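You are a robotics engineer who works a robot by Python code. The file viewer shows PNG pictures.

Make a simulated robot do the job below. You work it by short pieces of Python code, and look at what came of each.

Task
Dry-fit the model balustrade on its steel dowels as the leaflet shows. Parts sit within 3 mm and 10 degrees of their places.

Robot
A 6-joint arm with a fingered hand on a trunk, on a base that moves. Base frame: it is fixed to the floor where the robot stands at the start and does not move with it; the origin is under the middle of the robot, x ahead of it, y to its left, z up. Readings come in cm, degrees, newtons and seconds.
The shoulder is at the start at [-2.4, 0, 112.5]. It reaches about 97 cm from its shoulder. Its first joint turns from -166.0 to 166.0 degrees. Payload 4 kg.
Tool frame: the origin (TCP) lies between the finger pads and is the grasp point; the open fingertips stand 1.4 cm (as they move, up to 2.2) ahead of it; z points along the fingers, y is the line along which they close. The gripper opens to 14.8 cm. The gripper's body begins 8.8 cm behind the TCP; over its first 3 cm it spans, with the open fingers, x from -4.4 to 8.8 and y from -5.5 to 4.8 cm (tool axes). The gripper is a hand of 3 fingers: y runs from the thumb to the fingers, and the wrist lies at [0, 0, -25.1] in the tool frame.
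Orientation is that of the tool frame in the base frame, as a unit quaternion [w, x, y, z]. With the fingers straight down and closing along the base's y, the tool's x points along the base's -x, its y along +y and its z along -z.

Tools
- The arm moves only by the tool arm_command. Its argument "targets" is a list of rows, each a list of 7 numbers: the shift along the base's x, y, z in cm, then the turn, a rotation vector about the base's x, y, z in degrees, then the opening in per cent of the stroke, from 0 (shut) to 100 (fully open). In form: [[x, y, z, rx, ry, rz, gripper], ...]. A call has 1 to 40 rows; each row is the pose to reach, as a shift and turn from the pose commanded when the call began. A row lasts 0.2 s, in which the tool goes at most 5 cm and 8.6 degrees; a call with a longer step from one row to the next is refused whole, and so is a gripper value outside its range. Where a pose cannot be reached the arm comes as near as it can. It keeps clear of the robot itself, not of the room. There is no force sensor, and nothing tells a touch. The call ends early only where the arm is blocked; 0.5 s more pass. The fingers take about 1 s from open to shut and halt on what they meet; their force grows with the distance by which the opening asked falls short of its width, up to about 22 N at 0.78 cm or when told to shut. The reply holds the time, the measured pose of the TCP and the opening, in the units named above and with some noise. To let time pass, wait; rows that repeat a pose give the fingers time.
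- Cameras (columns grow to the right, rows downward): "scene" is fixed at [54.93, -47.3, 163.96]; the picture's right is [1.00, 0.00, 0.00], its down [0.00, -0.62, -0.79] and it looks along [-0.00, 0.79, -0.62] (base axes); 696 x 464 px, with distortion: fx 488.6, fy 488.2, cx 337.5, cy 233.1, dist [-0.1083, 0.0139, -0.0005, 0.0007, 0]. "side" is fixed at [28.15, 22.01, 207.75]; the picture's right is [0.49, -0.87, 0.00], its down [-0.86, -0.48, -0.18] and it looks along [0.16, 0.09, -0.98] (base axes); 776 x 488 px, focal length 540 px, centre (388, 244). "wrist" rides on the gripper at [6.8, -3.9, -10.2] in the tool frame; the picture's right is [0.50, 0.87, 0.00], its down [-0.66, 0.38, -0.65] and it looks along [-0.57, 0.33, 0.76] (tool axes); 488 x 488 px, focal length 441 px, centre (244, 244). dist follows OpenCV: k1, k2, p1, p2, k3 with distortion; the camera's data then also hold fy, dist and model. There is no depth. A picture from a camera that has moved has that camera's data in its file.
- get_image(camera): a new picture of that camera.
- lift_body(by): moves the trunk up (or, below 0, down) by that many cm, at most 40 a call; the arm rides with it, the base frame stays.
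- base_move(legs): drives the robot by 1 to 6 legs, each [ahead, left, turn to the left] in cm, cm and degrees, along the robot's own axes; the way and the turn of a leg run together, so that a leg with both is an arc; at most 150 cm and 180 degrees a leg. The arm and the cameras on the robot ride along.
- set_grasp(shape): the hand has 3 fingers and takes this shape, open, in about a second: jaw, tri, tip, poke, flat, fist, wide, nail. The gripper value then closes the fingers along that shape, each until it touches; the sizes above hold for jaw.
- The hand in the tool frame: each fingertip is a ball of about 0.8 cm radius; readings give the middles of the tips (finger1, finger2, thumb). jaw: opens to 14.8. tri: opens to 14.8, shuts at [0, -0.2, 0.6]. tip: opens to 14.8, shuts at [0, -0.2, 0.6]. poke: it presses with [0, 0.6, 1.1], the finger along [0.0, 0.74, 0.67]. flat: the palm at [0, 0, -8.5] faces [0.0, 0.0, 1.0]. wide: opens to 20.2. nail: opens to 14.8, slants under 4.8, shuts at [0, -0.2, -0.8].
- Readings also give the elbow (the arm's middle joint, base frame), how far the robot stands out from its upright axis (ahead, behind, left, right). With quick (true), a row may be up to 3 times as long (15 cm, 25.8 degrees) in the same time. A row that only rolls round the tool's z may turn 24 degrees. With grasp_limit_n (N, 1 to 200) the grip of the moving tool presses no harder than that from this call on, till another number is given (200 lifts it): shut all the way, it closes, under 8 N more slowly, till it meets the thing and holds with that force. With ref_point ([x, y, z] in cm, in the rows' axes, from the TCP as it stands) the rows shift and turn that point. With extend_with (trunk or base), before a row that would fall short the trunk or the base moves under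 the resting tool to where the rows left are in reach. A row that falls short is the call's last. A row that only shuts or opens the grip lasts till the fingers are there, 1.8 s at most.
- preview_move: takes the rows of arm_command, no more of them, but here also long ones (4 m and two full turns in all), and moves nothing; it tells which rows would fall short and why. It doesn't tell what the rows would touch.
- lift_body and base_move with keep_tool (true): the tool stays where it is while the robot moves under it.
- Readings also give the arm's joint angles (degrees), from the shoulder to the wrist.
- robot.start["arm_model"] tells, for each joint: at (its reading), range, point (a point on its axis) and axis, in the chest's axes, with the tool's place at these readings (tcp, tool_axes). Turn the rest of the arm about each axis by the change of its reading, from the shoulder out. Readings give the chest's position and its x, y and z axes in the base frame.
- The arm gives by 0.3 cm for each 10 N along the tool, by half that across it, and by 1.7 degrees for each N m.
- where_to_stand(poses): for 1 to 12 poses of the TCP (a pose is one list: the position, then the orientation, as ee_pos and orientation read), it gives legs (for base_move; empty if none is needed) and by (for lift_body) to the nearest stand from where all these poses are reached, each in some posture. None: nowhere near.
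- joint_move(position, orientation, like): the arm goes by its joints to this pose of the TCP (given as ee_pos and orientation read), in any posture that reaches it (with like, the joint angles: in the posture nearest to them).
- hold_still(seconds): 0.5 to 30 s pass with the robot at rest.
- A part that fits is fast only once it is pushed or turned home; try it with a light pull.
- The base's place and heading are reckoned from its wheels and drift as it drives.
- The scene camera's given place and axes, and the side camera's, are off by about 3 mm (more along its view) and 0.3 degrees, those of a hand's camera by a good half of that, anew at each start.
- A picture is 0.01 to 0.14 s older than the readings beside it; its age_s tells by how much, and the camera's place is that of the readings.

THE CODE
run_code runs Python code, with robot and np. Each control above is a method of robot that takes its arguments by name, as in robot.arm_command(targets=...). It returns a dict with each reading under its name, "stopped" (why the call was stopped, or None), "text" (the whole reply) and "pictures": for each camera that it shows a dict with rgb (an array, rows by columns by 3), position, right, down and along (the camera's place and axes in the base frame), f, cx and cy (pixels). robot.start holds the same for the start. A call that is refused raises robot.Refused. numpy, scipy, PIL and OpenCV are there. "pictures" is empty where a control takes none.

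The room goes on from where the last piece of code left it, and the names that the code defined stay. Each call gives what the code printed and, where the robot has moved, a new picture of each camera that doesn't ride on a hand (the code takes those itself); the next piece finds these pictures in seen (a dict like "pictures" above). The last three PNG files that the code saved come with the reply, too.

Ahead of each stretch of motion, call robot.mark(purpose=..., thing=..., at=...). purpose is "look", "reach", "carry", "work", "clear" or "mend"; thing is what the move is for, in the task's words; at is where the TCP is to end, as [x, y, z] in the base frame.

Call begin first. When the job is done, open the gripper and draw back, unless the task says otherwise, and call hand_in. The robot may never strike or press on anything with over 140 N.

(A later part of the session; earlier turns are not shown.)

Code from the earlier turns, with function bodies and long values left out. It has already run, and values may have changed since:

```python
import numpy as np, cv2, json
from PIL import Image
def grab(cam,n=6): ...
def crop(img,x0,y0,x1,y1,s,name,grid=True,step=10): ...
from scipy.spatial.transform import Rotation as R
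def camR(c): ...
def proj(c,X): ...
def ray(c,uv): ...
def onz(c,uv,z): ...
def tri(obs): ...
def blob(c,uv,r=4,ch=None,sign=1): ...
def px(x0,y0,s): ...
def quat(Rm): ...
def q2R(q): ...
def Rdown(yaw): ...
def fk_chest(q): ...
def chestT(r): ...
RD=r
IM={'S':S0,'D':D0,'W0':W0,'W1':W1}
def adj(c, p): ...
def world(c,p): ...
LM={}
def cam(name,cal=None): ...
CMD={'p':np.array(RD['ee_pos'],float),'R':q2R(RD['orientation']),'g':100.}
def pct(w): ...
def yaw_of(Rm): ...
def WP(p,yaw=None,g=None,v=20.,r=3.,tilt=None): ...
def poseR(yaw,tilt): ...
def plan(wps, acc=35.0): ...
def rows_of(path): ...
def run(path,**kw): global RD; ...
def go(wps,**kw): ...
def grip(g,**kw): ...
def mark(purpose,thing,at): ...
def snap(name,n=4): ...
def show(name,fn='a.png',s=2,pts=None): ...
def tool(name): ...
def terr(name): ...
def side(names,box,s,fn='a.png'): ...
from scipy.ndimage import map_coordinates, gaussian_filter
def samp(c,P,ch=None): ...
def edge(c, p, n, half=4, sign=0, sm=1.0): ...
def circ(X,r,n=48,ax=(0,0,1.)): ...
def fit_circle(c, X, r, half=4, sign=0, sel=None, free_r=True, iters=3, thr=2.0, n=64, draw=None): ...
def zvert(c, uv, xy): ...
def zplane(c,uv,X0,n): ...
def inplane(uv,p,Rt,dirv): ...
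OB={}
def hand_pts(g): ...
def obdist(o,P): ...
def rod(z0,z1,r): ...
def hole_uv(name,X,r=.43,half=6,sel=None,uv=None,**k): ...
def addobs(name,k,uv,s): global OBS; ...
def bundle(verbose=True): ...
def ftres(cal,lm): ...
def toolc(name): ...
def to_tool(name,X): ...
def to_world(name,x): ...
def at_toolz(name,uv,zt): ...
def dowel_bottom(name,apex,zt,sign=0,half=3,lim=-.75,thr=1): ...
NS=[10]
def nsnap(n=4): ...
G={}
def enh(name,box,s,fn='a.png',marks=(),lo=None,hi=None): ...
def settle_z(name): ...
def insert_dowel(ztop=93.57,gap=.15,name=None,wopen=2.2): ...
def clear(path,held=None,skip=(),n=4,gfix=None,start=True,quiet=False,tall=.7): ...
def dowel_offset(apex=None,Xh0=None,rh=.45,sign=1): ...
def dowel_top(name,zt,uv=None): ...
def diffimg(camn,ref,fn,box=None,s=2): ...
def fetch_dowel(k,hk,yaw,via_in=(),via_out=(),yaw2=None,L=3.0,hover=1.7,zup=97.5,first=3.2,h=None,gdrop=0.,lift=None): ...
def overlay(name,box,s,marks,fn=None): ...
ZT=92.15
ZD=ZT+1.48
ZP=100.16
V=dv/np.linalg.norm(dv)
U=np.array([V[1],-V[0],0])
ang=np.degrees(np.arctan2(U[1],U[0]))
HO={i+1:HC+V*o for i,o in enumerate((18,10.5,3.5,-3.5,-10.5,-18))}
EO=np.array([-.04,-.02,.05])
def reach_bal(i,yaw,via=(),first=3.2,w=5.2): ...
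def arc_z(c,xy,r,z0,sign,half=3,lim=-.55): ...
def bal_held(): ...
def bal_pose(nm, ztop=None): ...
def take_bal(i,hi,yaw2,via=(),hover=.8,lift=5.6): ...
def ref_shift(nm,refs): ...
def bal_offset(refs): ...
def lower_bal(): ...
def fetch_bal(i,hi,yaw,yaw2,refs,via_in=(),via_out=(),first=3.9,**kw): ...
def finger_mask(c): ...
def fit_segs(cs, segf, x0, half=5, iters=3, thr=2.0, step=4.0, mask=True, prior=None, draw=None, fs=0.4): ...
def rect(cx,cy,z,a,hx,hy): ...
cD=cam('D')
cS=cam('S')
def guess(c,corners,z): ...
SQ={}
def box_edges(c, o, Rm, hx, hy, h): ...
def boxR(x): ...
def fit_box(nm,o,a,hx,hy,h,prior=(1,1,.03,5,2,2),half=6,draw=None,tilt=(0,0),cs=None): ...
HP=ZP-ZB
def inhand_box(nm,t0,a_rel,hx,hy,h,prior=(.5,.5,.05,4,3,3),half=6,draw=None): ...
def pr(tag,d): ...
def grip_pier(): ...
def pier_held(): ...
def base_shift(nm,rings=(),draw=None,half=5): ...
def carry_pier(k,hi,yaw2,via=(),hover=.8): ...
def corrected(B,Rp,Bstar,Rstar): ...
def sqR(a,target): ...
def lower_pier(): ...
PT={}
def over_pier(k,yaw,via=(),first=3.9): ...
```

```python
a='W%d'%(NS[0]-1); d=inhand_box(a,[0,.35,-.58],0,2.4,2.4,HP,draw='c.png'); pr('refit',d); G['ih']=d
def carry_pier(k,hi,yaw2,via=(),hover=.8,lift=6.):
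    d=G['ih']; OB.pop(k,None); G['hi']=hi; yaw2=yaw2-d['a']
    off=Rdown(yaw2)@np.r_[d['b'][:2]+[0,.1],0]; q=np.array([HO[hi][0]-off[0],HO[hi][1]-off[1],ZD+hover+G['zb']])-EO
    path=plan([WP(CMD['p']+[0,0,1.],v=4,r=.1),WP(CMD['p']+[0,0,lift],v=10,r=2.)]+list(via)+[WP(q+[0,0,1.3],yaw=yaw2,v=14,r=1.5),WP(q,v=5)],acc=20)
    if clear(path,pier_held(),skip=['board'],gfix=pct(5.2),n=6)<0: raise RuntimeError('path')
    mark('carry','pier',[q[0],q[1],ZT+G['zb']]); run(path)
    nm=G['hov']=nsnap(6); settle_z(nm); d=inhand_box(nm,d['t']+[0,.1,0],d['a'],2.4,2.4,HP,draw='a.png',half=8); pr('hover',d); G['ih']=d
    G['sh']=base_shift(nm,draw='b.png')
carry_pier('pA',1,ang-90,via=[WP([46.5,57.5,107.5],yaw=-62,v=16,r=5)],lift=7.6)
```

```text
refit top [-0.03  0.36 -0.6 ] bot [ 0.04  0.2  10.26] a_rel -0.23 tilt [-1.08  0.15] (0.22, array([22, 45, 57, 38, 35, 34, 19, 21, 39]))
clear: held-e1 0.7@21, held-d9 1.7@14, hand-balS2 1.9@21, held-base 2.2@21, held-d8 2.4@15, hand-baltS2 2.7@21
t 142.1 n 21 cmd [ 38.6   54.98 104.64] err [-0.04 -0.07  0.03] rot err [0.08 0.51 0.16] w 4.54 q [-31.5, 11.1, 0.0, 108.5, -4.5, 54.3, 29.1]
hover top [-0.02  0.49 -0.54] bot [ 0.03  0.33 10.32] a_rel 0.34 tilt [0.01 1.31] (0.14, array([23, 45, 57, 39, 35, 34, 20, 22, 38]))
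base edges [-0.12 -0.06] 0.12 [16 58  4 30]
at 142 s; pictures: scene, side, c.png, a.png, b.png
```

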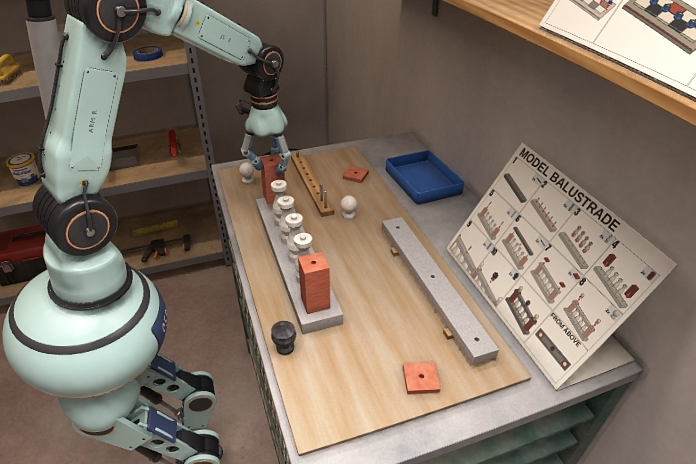

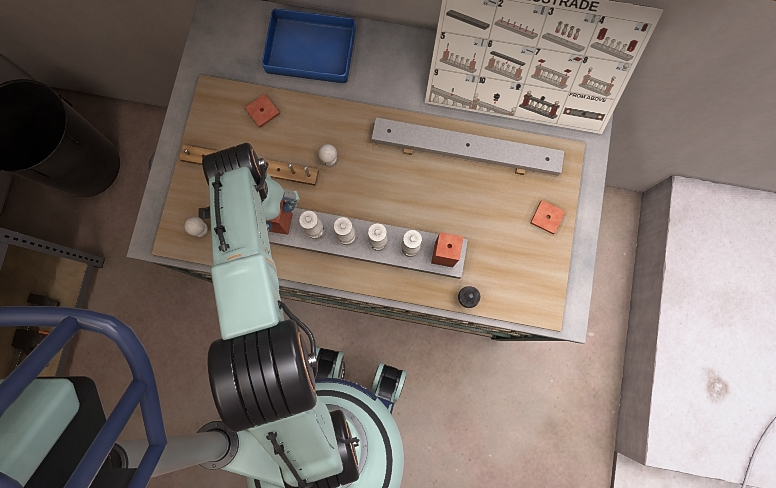

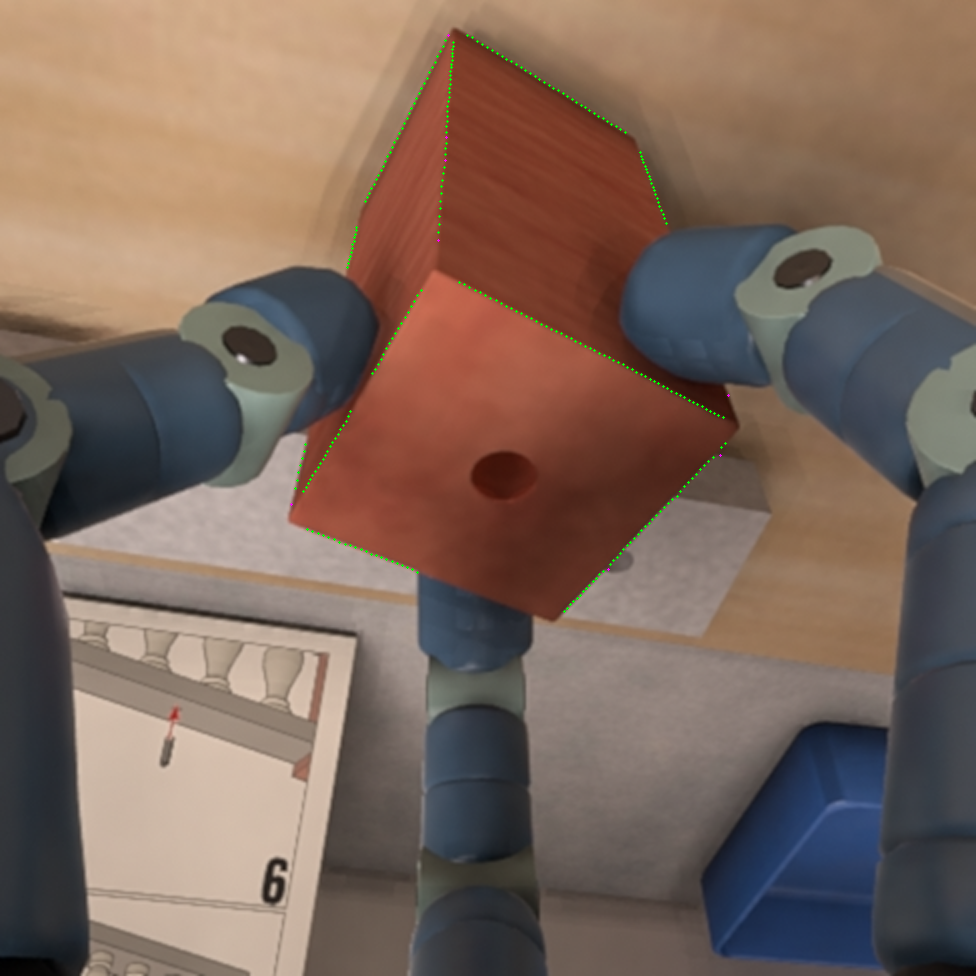

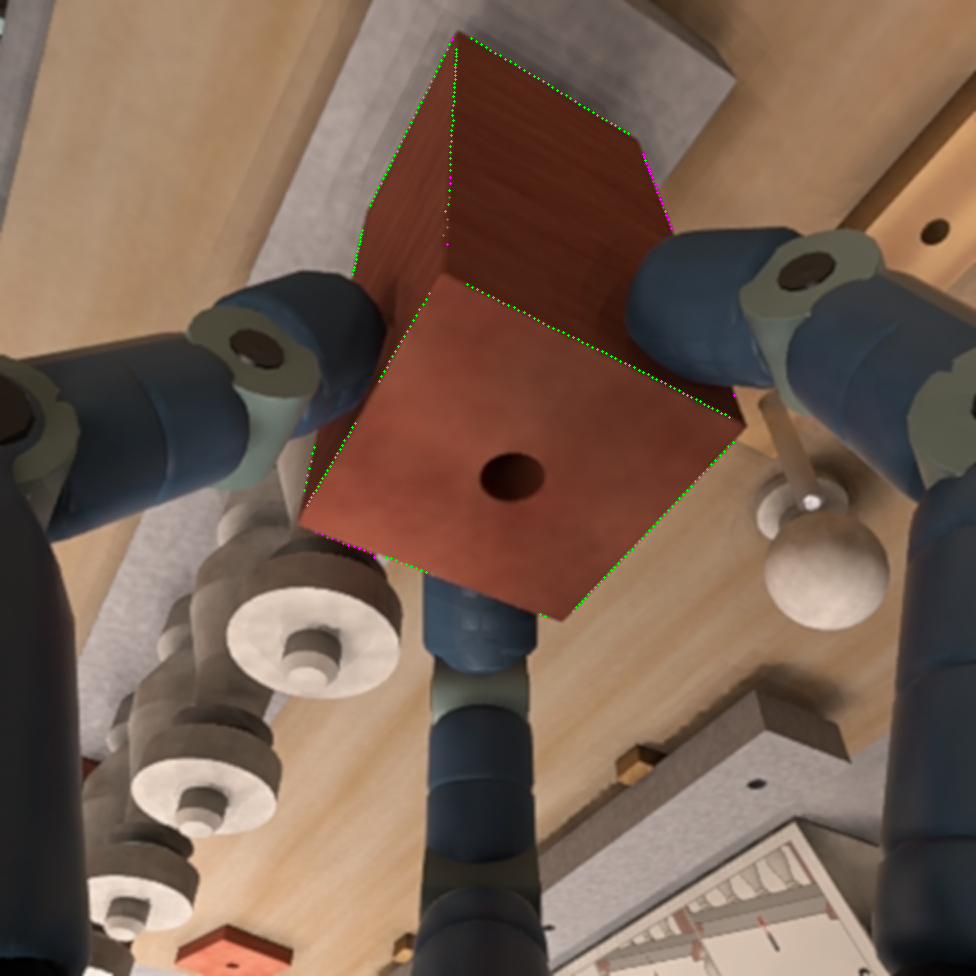

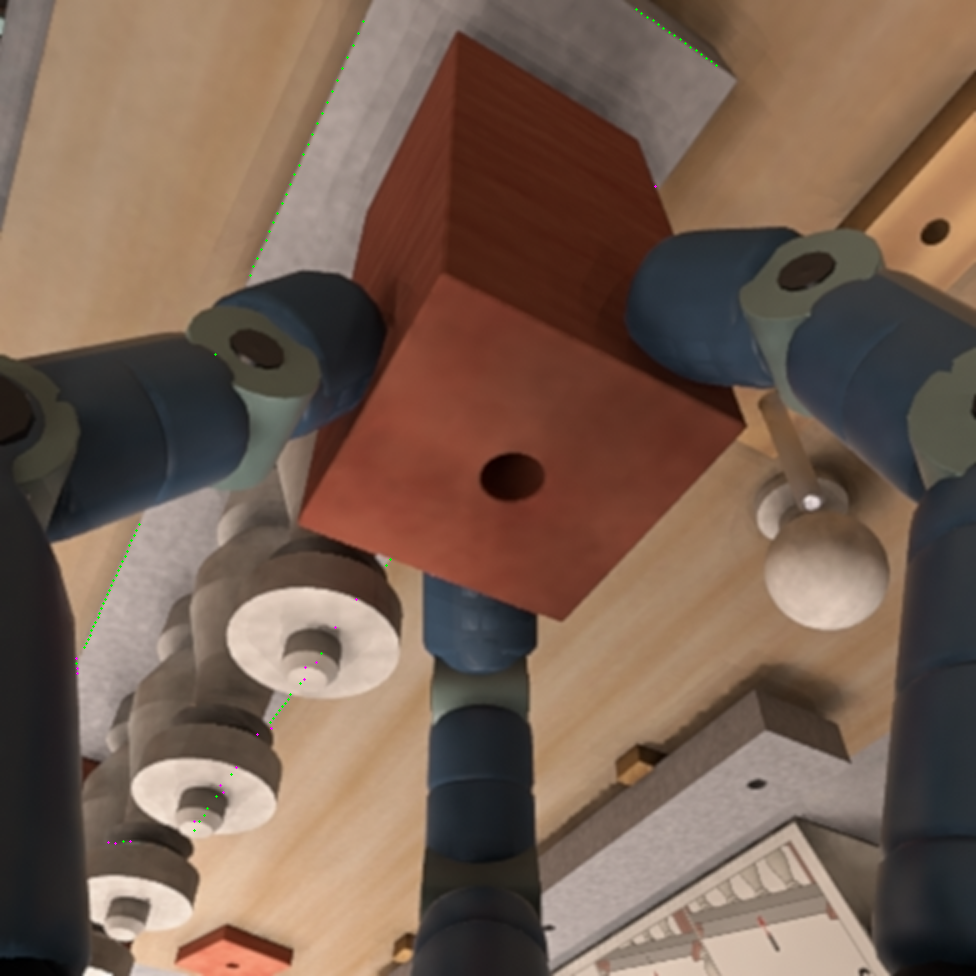

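```python
lower_pier()
```

```text
foot off [-0.   -0.14] foot z 94.34702035778291
[ 38.36  54.85 102.47] -71.846138903263 [-0.03 -1.31]
t 143.8 n 7 cmd [ 38.36  54.85 102.47] err [ 0.03 -0.07  0.08] rot err [-0.04  0.23  0.08] w 4.53 q [-32.0, 12.0, 0.0, 111.4, -6.3, 49.7, 31.8]
down top [-0.03  0.52 -0.57] bot [ 0.04  0.33 10.29] a_rel -0.03 tilt [-0.03  0.06] (0.2, array([22, 45, 56, 39, 35, 34, 20, 23, 39]))
t 144.9 n 1 cmd [ 38.36  54.85 102.47] err [ 0.03 -0.07  0.09] rot err [-0.04  0.23  0.08] w 7.25 q [-32.0, 12.0, 0.0, 111.4, -6.4, 49.7, 31.8]
released top [-0.07  0.52 -0.54] bot [ 0.04  0.33 10.32] a_rel -0.05 tilt [0.16 0.08] (0.22, array([28, 44, 56, 47, 35, 34, 51, 51, 39]))
base edges [-0.06  0.06] 0.17 [ 20 109   7  38]
foot vs dowel [ 0.04 -0.06  0.06] heading -0.49799196016574854
top [ 38.89  55.   103.07]
at 145 s; pictures: scene, side, a.png
```

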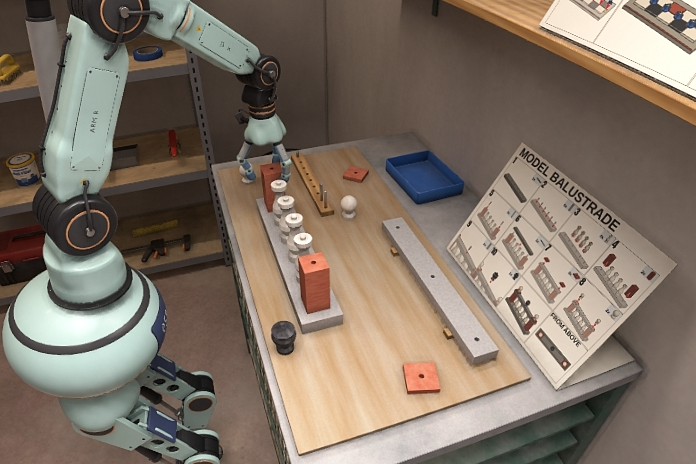

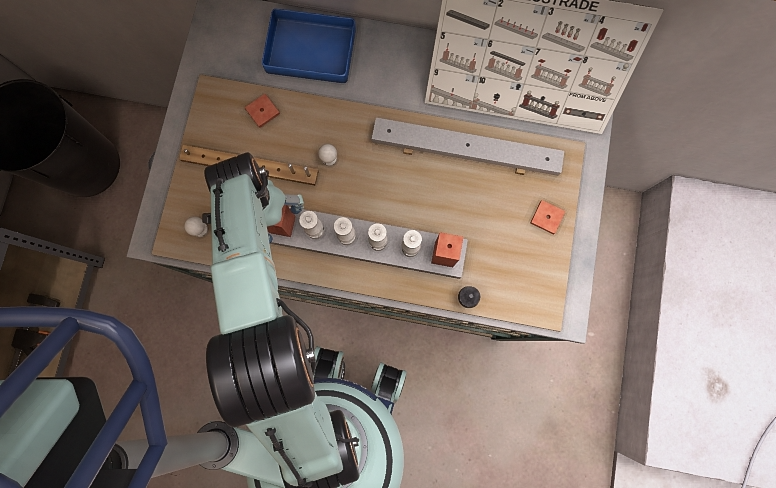

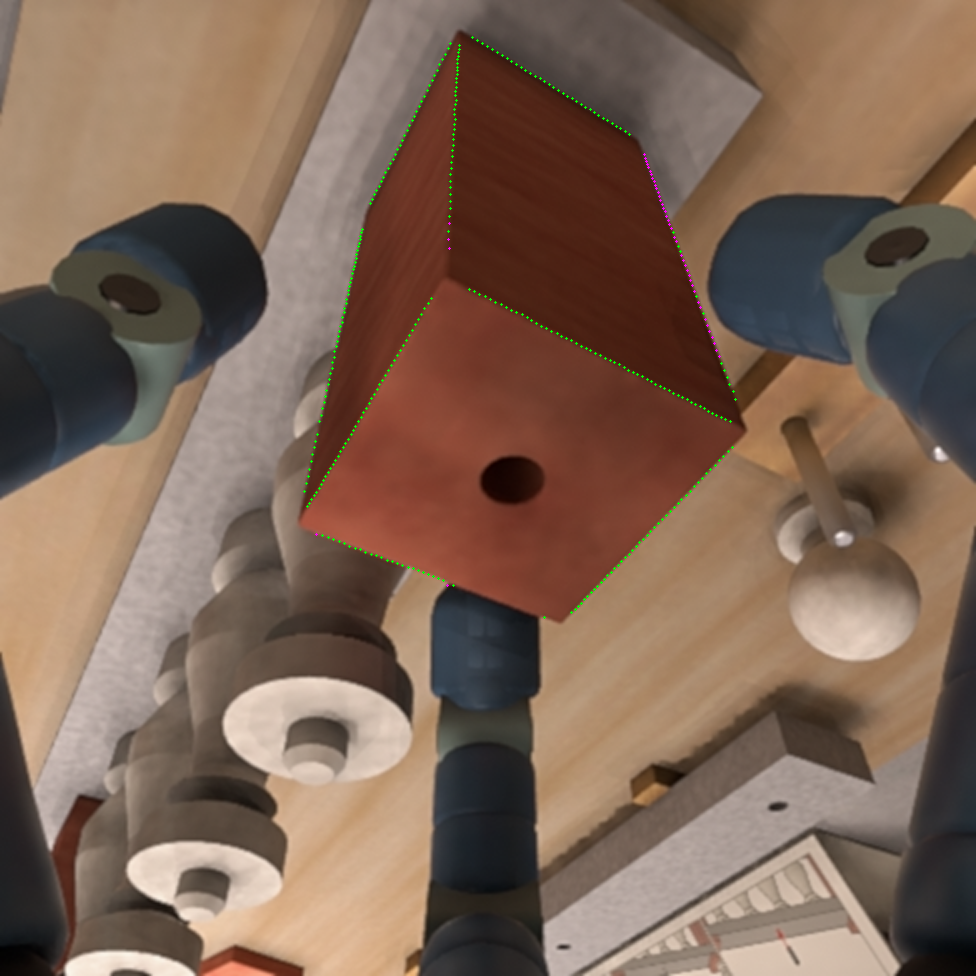

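```python
ZPT=103.05
def dowel_top(name,zt,uv=None):
    c=cam(name); img=c['f32'].mean(2)
    if uv is None:
        u0,v0=np.round(proj(c,to_world(name,[-.05,0,zt]))[0]).astype(int)
        sub=gaussian_filter(img,3)[v0-14:v0+14,u0-14:u0+14]; j,i=np.unravel_index(sub.argmax(),sub.shape); uv=(i+u0-14,j+v0-14+1.5)
    X0=at_toolz(name,uv,zt)
    try: X,r_,e_,E=fit_circle(c,X0,.25,half=3,sign=-1,sel=lambda n,p:n[1]>-.3,free_r=False,thr=2)
    except Exception: X=X0; r_=0
    if np.linalg.norm(X-X0)>.2: X=X0; print('top fit failed')
    return to_tool(name,X),proj(c,X)[0],r_
def fetch_dowel(k,h,yaw,via_in=(),via_out=(),yaw2=None,L=3.0,hover=1.7,zup=97.5,first=3.2,gdrop=0.,zout=None):
    d=LM[k].copy(); ztop=92.53 if L<4 else 95.70
    g=np.array([d[0],d[1],ztop+.02-gdrop])-EO
    path=plan([WP(CMD['p']+[0,0,first],v=10,r=1.5)]+list(via_in)+[WP([g[0],g[1],max(ztop+5.5,zup)],yaw=yaw,g=pct(2.2),r=2.2,tilt=(0,0)),WP(g+[0,0,1.8+gdrop],v=8,r=.3),WP(g,v=4)])
    if clear(path,skip=[k],n=6,tall=.2)<0: raise RuntimeError('path')
    mark('reach','steel dowel',g); run(path)
    a=nsnap(); settle_z(a); zt=ztop-(CMD['p'][2]+EO[2]); zt=-zt if False else (CMD['p'][2]+EO[2])-ztop
    t=dowel_top(a,zt); print('before grip',t)
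    grip(0,grasp_limit_n=12); a=nsnap(); del OB[k]; print(a,RD['fingertips'])
    G.update(pick=a,zt=zt,L=L,h=np.array(h,float))
    if not .15<RD['width']<.9: raise RuntimeError('grip')
    yaw2=yaw if yaw2 is None else yaw2
    off=Rdown(yaw2)@np.array([-.05,0,0]); zt2=h[2]+hover+L+zt
    q=np.array([h[0]-off[0],h[1]-off[1],zt2])-EO
    path=plan([WP(CMD['p']+[0,0,1.6],v=5,r=.1),WP([g[0],g[1],zout or q[2]+1],v=16,r=5.)]+list(via_out)+[WP(q+[0,0,2.2],yaw=yaw2,r=2.),WP(q,v=7)])
    if clear(path,rod(zt,zt+L,.4),skip=['rack','board'],gfix=3)<0: raise RuntimeError('path')
    mark('carry','steel dowel',q-[0,0,hover+1.3]); run(path)
    G['hov']=nsnap(6); settle_z(G['hov'])
    box=(200,70,290,290); Image.fromarray(np.hstack([enh(G['pick'],box,5,fn=None),enh(G['hov'],box,5,fn=None)])).save('a.png')
print(LM['d8'],LM['d9'],LM['d1'],LM['ball2'],LM['ball1'])
for k in('d8','d9'): OB[k]=('cyl',LM[k][:2].copy(),.4,95.7)
fetch_dowel('d8',np.r_[PT[1][:2],ZPT],-41,L=6.2,gdrop=1.2,first=5.2,zup=106,yaw2=-31)
```

```text
[50.55 59.53 95.7 ] [51.67 56.23 95.7 ] [42.71 82.63 92.53] [57.58 54.44 93.04] [29.06 71.36 93.04]
clear: hand-balP1 0.5@0, hand-balS2 0.5@0, hand-d9 1.7@14, hand-baltS2 1.8@0, hand-ball2 2.4@16, hand-rack 2.5@16
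t 148.6 n 16 cmd [50.59 59.55 94.47] err [-0.1   0.01  0.01] rot err [-0.36  0.01  0.14] w 2.26 q [-25.5, 34.7, 0.0, 86.8, -4.4, 52.0, -6.8]
before grip (array([-0.06, -0.03, -1.18]), array([239.24, 246.49]), 0.25)
t 149.9 n 1 cmd [50.59 59.55 94.47] err [-0.1   0.02 -0.03] rot err [-0.36  0.01  0.14] w 0.44 q [-25.5, 34.7, 0.0, 86.7, -4.4, 52.0, -6.8]
W69 [[0.92, 0.5, 0.46], [-0.81, 0.38, 0.61], [0.03, -0.88, 0.49]]
clear: hand-d9 1.6@0, held-balP1 1.7@12, hand-balP1 2.4@0, held-d9 2.7@0
t 152.7 n 12 cmd [ 38.88  55.05 109.72] err [0.02 0.09 0.07] rot err [-0.14 -0.08  0.15] w 0.46 q [-32.0, 8.0, 0.0, 103.7, -4.7, 62.0, -10.9]
at 153 s; pictures: scene, side, a.png
```

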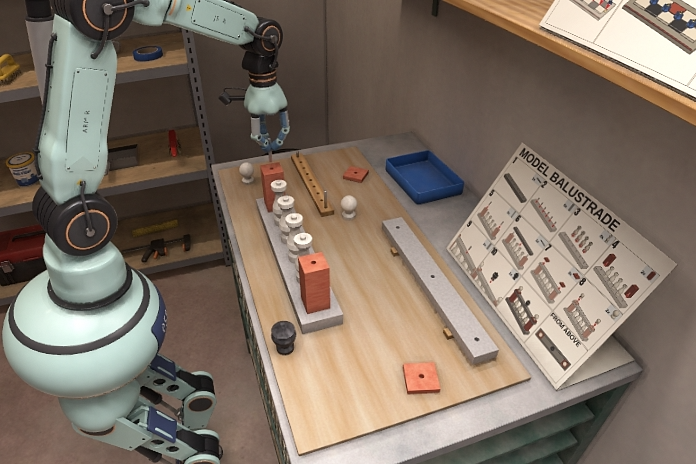

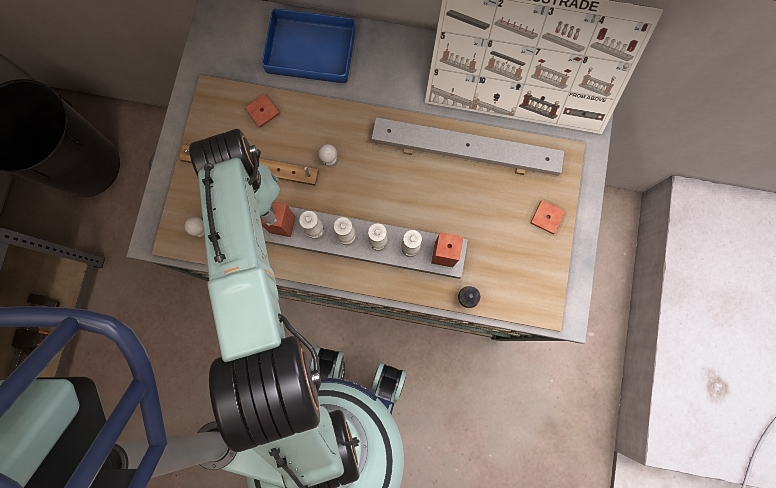

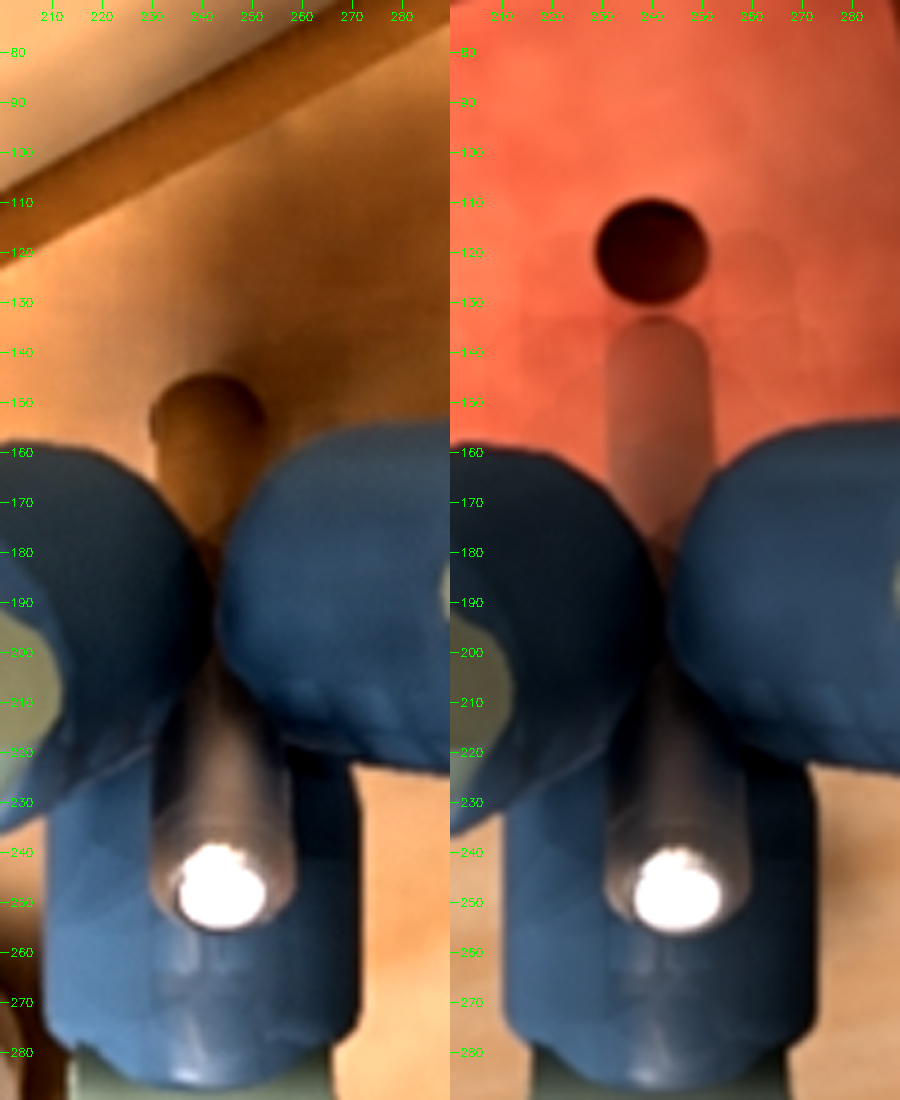

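```python
def dowel_offset(apex=None,rh=.46,lim=-.45):
    nm=G['hov']; settle_z(nm); c=cam(nm); h=G['h']
    top=dowel_top(nm,G['zt'])[0]
    uv,Xh,r_,e_,n=hole_uv(nm,h,half=6,sel=lambda n,p:n[1]<.5,thr=1,r=rh)
    zs=G['zt']+G['L']-.12
    if apex is None:
        P=proj(c,circ(to_world(nm,np.r_[top[:2],zs]),.4)); apex=P[P[:,1].argmin()]
    b,eb,nb=dowel_bottom(nm,apex,zs,0,half=1.8,thr=.5,lim=lim)
    T_,B_=to_world(nm,top),to_world(nm,b)
    print('hole',Xh,'r',round(r_,3),'vs',Xh-h,'| top',top,'bot',b,round(eb,3),nb,'| hole-top',(Xh-T_)[:2],'hole-bot',(Xh-B_))
    box=(210,95,280,270); Image.fromarray(np.hstack([enh(nm,box,6,fn=None),enh(nm,box,6,fn=None,marks=[(proj(c,circ(Xh,r_,24)),(0,255,0)),(proj(c,circ(B_,.4,24)),(255,255,0)),(proj(c,circ(T_,.24,16)),(0,0,255))])])).save('a.png')
    G['corr']=(.15*(Xh-T_)+.85*(Xh-B_))[:2]; G['Xh']=Xh; print('corr',G['corr'])
dowel_offset(apex=(241,133))
```

```text
hole [ 38.95  54.95 103.05] r 0.467 vs [ 0.06 -0.05  0.  ] | top [-0.06  0.14 -1.18] bot [-0.07 -0.02  4.9 ] 0.001 17 | hole-top [-0.1  -0.22] hole-bot [-0.03 -0.06 -1.83]
corr [-0.04 -0.08]
at 153 s; pictures: a.png
```

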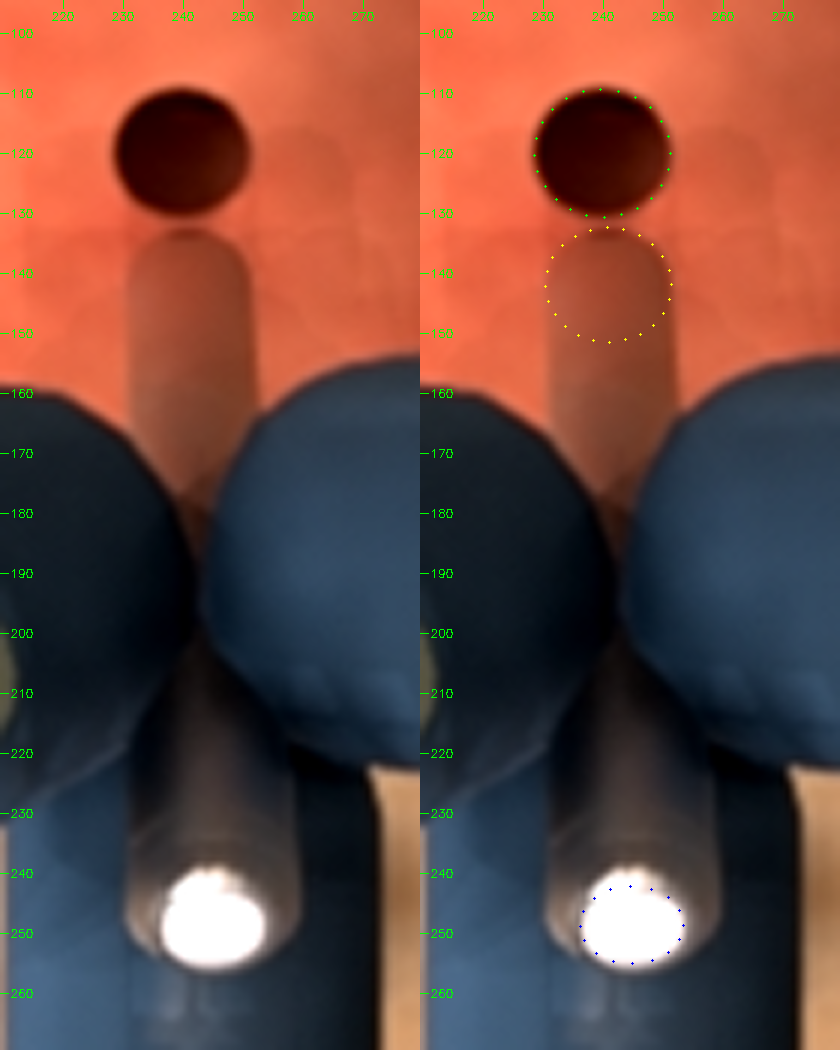

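```python
a=enh(G['hov'],(220,100,262,142),12,fn=None,lo=0,hi=90); b=enh(G['ov'],(220,147,262,189),12,fn=None,lo=10,hi=140)
Image.fromarray(np.hstack([a,b])).save('a.png')
```

```text
at 153 s; pictures: a.png
```

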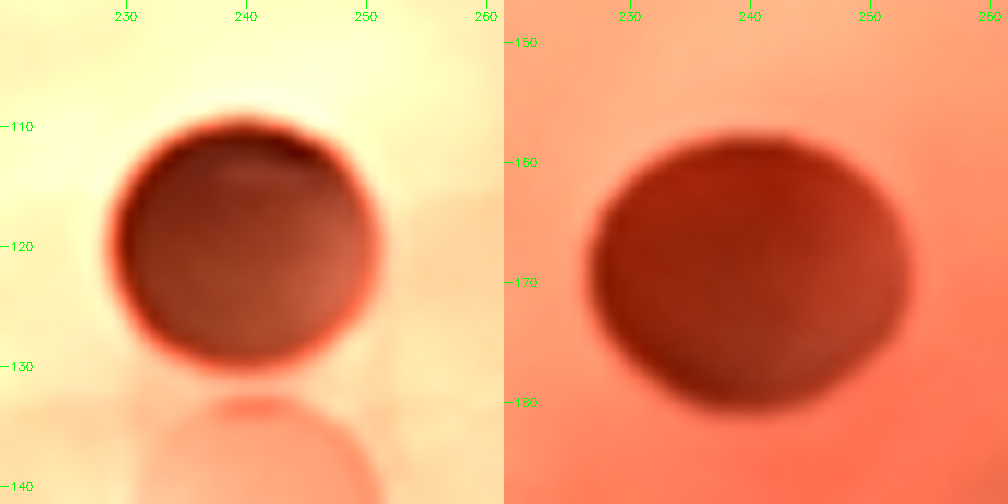

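```python
def insert_dowel(ztop,key,gap=.15,wopen=2.2):
    p=CMD['p'].copy(); p[:2]+=G['corr']; zend=ztop+gap+G['zt']-EO[2]; zt=G['Xh'][2]+G['L']+G['zt']+.35
    u0=dowel_top(G['hov'],G['zt'])[1]
    go([WP([p[0],p[1],zt],v=4,r=.1),WP([p[0],p[1],zend],v=2.5)])
    a=nsnap(); settle_z(a); u1=dowel_top(a,G['zt'])[1]; print('top moved px',u1-u0)
    box=(200,110,290,290)
    if np.linalg.norm(u1-u0)>4: side([G['hov'],a],box,6); raise RuntimeError('slid')
    mark('clear','steel dowel',CMD['p']+[0,0,3.2])
    grip(pct(wopen)); b=nsnap(); settle_z(b); G['rel']=b
    OB[key]=('cyl',G['Xh'][:2].copy(),.4,ztop)
    side([a,b],box,5,'b.png')
    o=hole_uv(b,G['Xh'],half=4,r=.46,sel=lambda n,p:n[1]<-.1,free_r=False,thr=1); t=dowel_top(b,G['zt']+gap); print('hole',o[1],'top',t,'top z if upright',zvert(cam(b),t[1],o[1]))
insert_dowel(107.55,'L1',gap=.2)
```

```text
t 154.2 n 6 cmd [ 38.84  54.96 106.52] err [-0.03  0.01  0.14] rot err [-0.14 -0.08  0.15] w 0.46 q [-31.6, 9.8, 0.0, 106.9, -4.9, 57.0, -10.8]
top moved px [-0.31 -0.5 ]
t 155.2 n 1 cmd [ 38.84  54.96 106.52] err [-0.04 -0.    0.18] rot err [-0.14 -0.08  0.15] w 2.39 q [-31.6, 9.8, 0.0, 106.9, -4.9, 57.0, -10.8]
hole [ 38.85  55.13 103.05] top (array([-0.16,  0.07, -0.98]), array([240.88, 245.55]), 0.25) top z if upright (np.float64(107.68466763094071), np.float64(0.04013612372197074))
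at 155 s; pictures: scene, side, b.png
```

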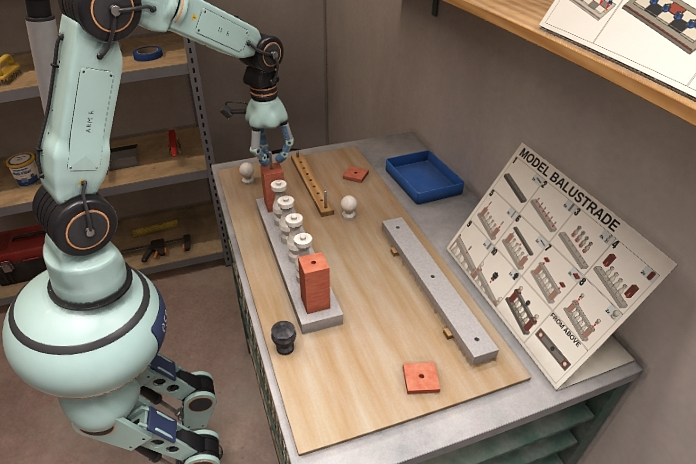

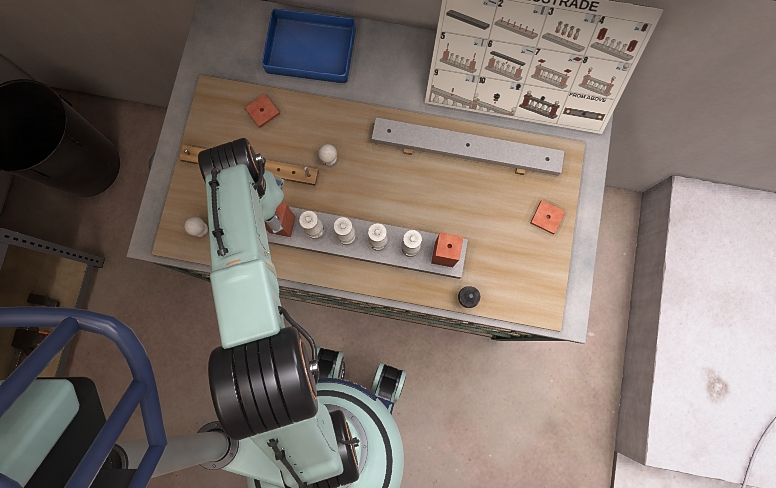

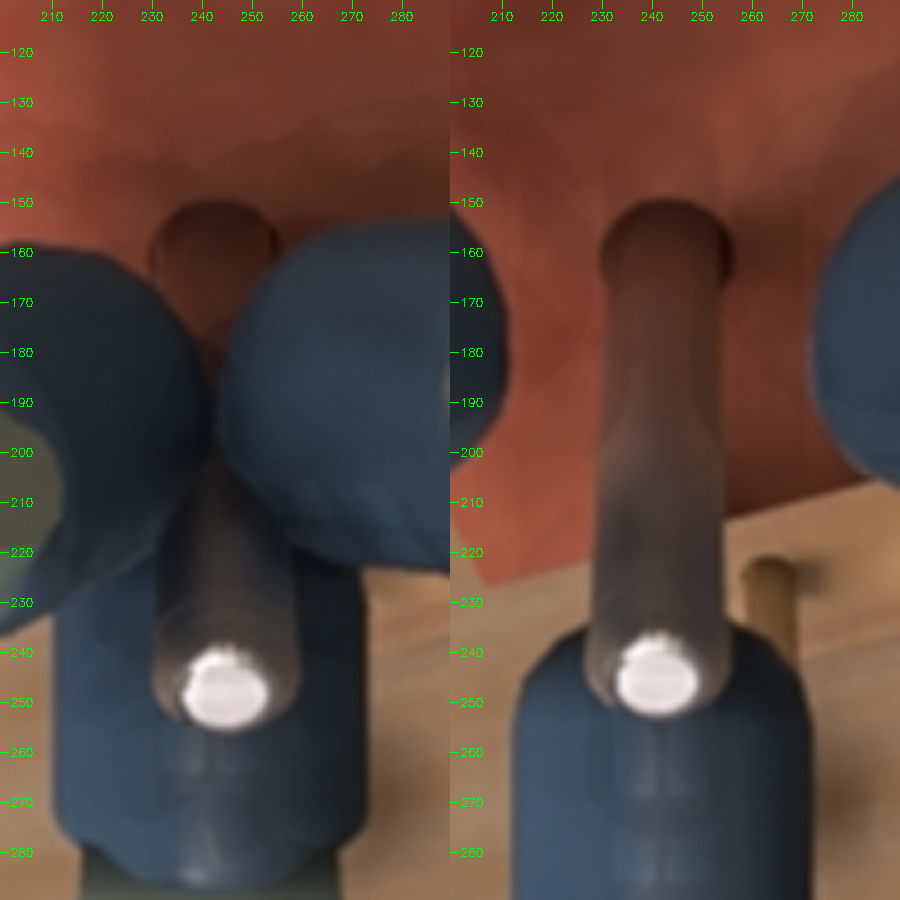

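```python
LT={1:o_ for o_ in [np.r_[PT[1][:2],107.65]]}
OB['L1']=('cyl',PT[1][:2].copy(),.4,107.65)
fetch_dowel('d9',np.r_[PT[6][:2],ZPT],14,L=6.2,gdrop=1.2,first=4.2,zup=108.5,yaw2=-11,zout=109.5)
dowel_offset()
```

```text
clear: hand-L1 0.6@0, hand-balS2 2.0@19, hand-balP1 2.1@0, hand-ball2 2.3@18, hand-rack 2.5@19, hand-baltS2 2.8@19
t 159.5 n 19 cmd [51.71 56.25 94.47] err [-0.01 -0.13  0.2 ] rot err [-0.11 -0.01  0.02] w 2.17 q [-22.1, 32.9, 0.0, 89.8, -4.0, 50.3, -65.4]
top fit failed
before grip (array([ 0.14, -0.12, -1.18]), array([240. , 240.5]), 0.25)
t 160.9 n 1 cmd [51.71 56.25 94.47] err [-0.01 -0.13  0.19] rot err [-0.1  -0.13  0.02] w 0.49 q [-22.1, 32.9, 0.0, 89.8, -4.0, 50.3, -65.3]
W74 [[1.02, 0.49, 0.44], [-0.74, 0.4, 0.49], [0.01, -0.9, 0.54]]
clear: held-balP6 1.7@17, hand-balS2 2.0@0, hand-ball2 2.3@0, hand-baltS2 2.8@0
t 164.7 n 17 cmd [ 50.33  21.11 109.72] err [-0.12  0.12  0.06] rot err [-0.11  0.01  0.22] w 0.45 q [18.8, 5.6, 0.0, 106.1, 2.7, 61.2, -85.0]
hole [ 50.32  21.04 103.05] r 0.465 vs [-0.02 -0.04  0.  ] | top [ 0.05  0.08 -1.18] bot [0.04 0.11 4.9 ] 0.002 23 | hole-top [ 0.08 -0.31] hole-bot [ 0.06 -0.32 -1.81]
corr [ 0.06 -0.32]
at 165 s; pictures: scene, side, a.png
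```

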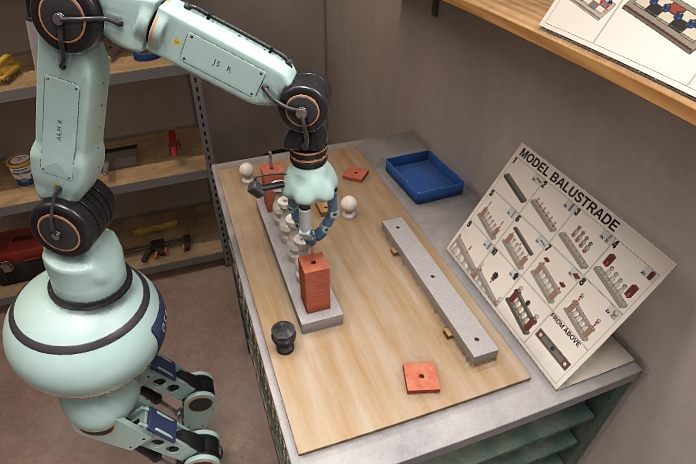

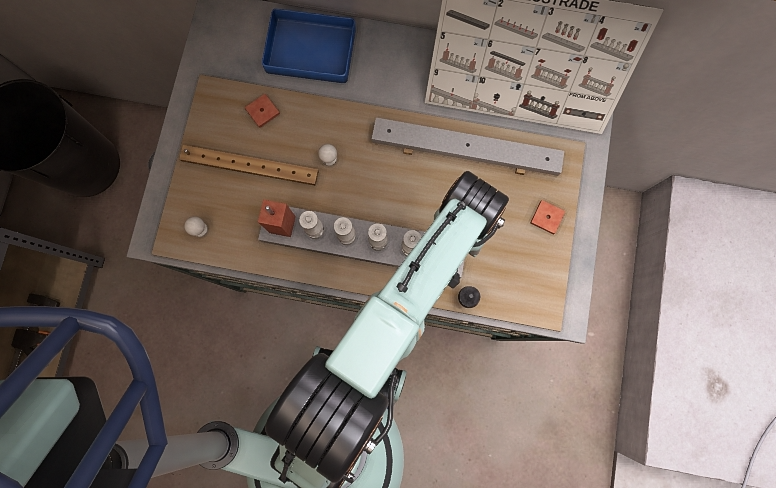

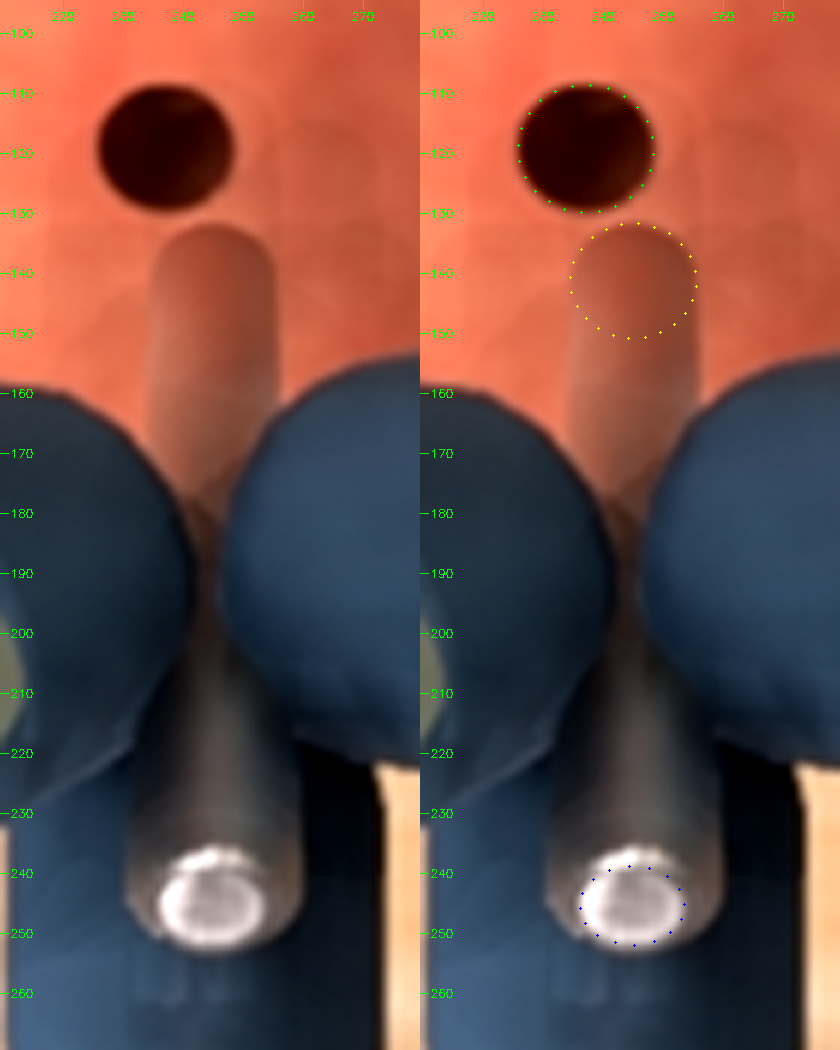

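```python
insert_dowel(107.65,'L6',gap=.15)
for cs,nm in ((cD,'D'),(cS,'S')):
    print(nm,fit_segs([cs],lambda x:rect(x[0],x[1],92.55,x[2],x[3],x[4]),[LM['r2'][0],LM['r2'][1],ang,2.6,21.6],half=2,step=2))
print(LM['r1'],LM['r2'],LM['r3'],np.linalg.norm(LM['r1']-LM['r3']))
for nm in ('W31','W37','W39','W42','W60'):
    c=cam(nm); x,r_,n=fit_segs([c],lambda x:[(LM['r2']+U*x[0]+V*s0+[0,0,dz],LM['r2']+U*x[0]+V*s1+[0,0,dz]) for s0,s1,dz in((-21,21,0),(-21,21,-x[2]))]+[(LM['r2']+U*x[1]-V*21,LM['r2']+U*x[1]+V*21)],[-2.6,2.6,2.2],half=5,thr=3); print(nm,x,r_,n)
```

```text
t 166.1 n 6 cmd [ 50.39  20.79 106.57] err [-0.13 -0.06  0.02] rot err [-0.11  0.01  0.22] w 0.46 q [19.1, 7.8, 0.0, 108.8, 2.9, 56.4, -85.6]
top moved px [-4.4  -0.81]
Traceback (most recent call last):
  File "code67", line 2, in <module>
    insert_dowel(107.65,'L6',gap=.15)
    ~~~~~~~~~~~~^^^^^^^^^^^^^^^^^^^^^
  File "code65", line 8, in insert_dowel
    if np.linalg.norm(u1-u0)>4: side([G['hov'],a],box,6); raise RuntimeError('slid')
                                                          ^^^^^^^^^^^^^^^^^^^^^^^^^^
RuntimeError: slid
at 166 s; pictures: scene, side, a.png
```

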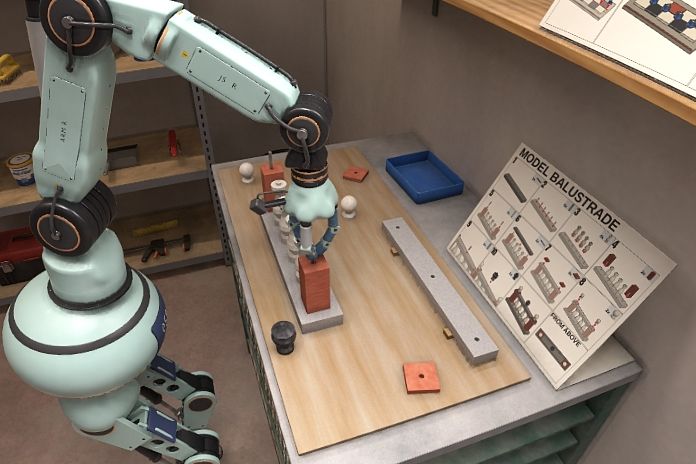

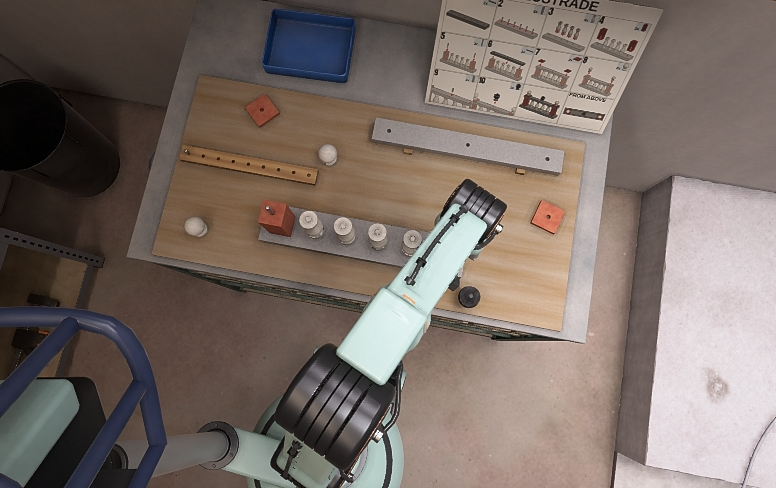

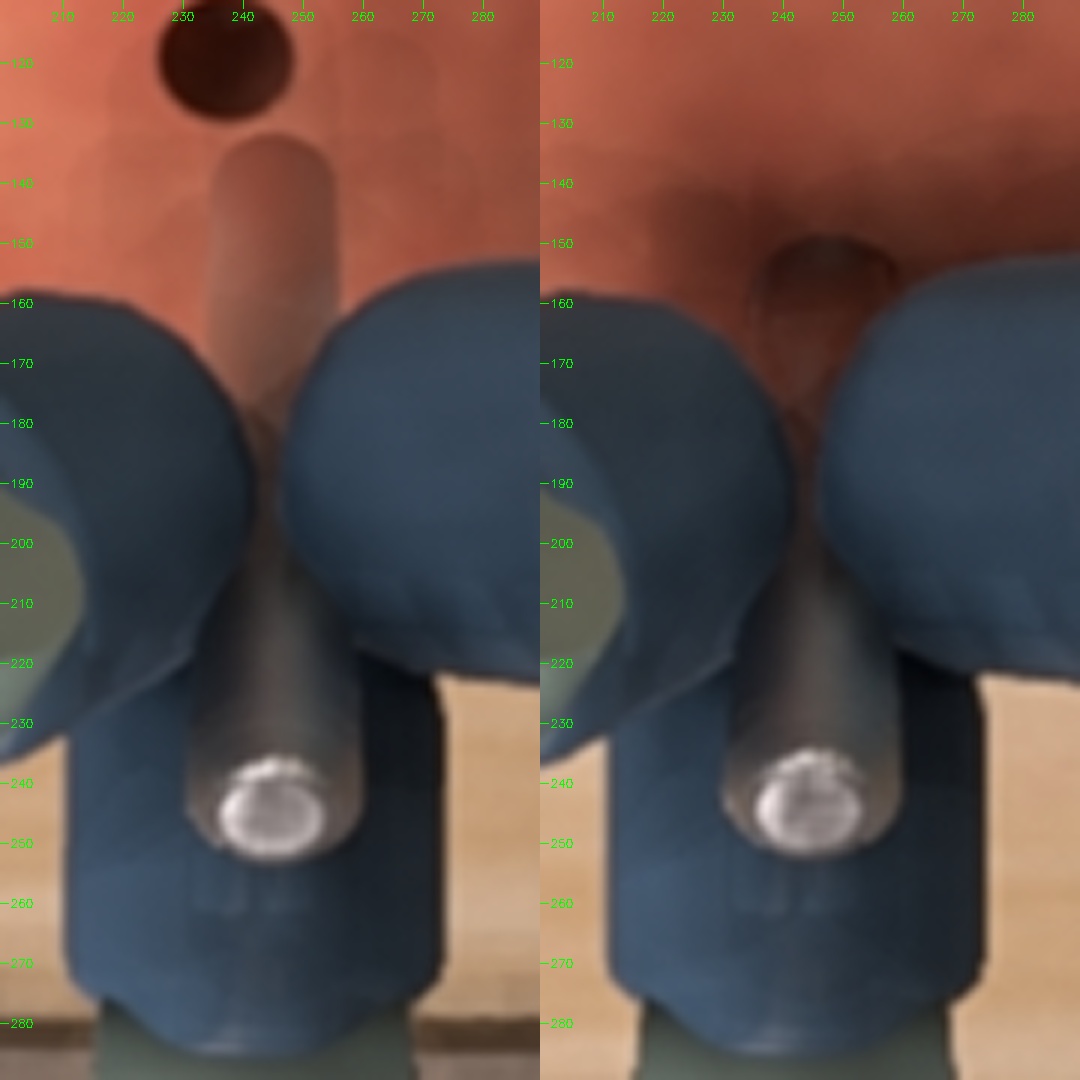

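```python
mark('clear','steel dowel',CMD['p']+[0,0,4.2])
grip(pct(2.2)); b=nsnap(); settle_z(b); G['rel']=b; OB['L6']=('cyl',PT[6][:2].copy(),.4,107.65)
side([b],(200,110,290,290),5,'b.png')
for cs,nm in ((cD,'D'),(cS,'S')):
    print(nm,fit_segs([cs],lambda x:rect(x[0],x[1],92.55,x[2],x[3],x[4]),[LM['r2'][0],LM['r2'][1],ang,2.6,21.6],half=2,step=2))
print(LM['r1'],LM['r2'],LM['r3'],np.linalg.norm(LM['r1']-LM['r3']))
for nm in ('W31','W37','W38','W39','W60'):
    c=cam(nm); x,r_,n=fit_segs([c],lambda x:[(LM['r2']+U*x[0]+V*s0+[0,0,dz],LM['r2']+U*x[0]+V*s1+[0,0,dz]) for s0,s1,dz in((-21,21,0),(-21,21,-x[2]))]+[(LM['r2']+U*x[1]-V*21,LM['r2']+U*x[1]+V*21)],[-2.6,2.6,2.2],half=5,thr=3); print(nm,x,r_,n)
for nm,k in (('W38','r2'),('W39','r3'),('W31','r2')):
    print(nm,k,hole_uv(nm,LM[k],half=5)[1:])
crop(IM['W38']['rgb'],100,170,488,360,3,'a.png',step=20)
```

```text
t 167.1 n 1 cmd [ 50.39  20.79 106.57] err [-0.14 -0.08  0.05] rot err [-0.11  0.01  0.22] w 2.36 q [19.1, 7.7, 0.0, 108.8, 2.9, 56.4, -85.6]
D (array([74.8 , 28.19, 18.58,  2.61, 21.49]), 0.09, array([10, 96, 11, 95]))
S (array([74.81, 28.16, 18.58,  2.6 , 21.49]), 0.05, array([ 9, 82, 12, 82]))
[69.07 45.24 92.55] [74.82 28.18 92.55] [80.55 11.12 92.55] 36.00256990762959
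W31 [-2.53  2.72  2.17] 0.09 [59 59 61]
W37 [-2.64  2.57  2.16] 0.26 [109  84  87]
W38 [-2.64  2.57  2.16] 0.26 [109  83  85]
W39 [-2.71  2.49  2.19] 0.23 [30 22 71]
W60 [-2.77  2.42  2.17] 0.06 [63 63 58]
W38 r2 (array([74.81, 28.22, 92.55]), np.float64(0.42334231059008437), np.float64(0.00379039761398152), 64)
W39 r3 (array([80.44, 11.18, 92.55]), np.float64(0.45596948001304966), np.float64(0.002705398539764754), 64)
W31 r2 (array([74.93, 28.17, 92.55]), np.float64(0.3998572200139545), np.float64(0.005438371726144065), 64)
at 167 s; pictures: scene, side, b.png, a.png
```

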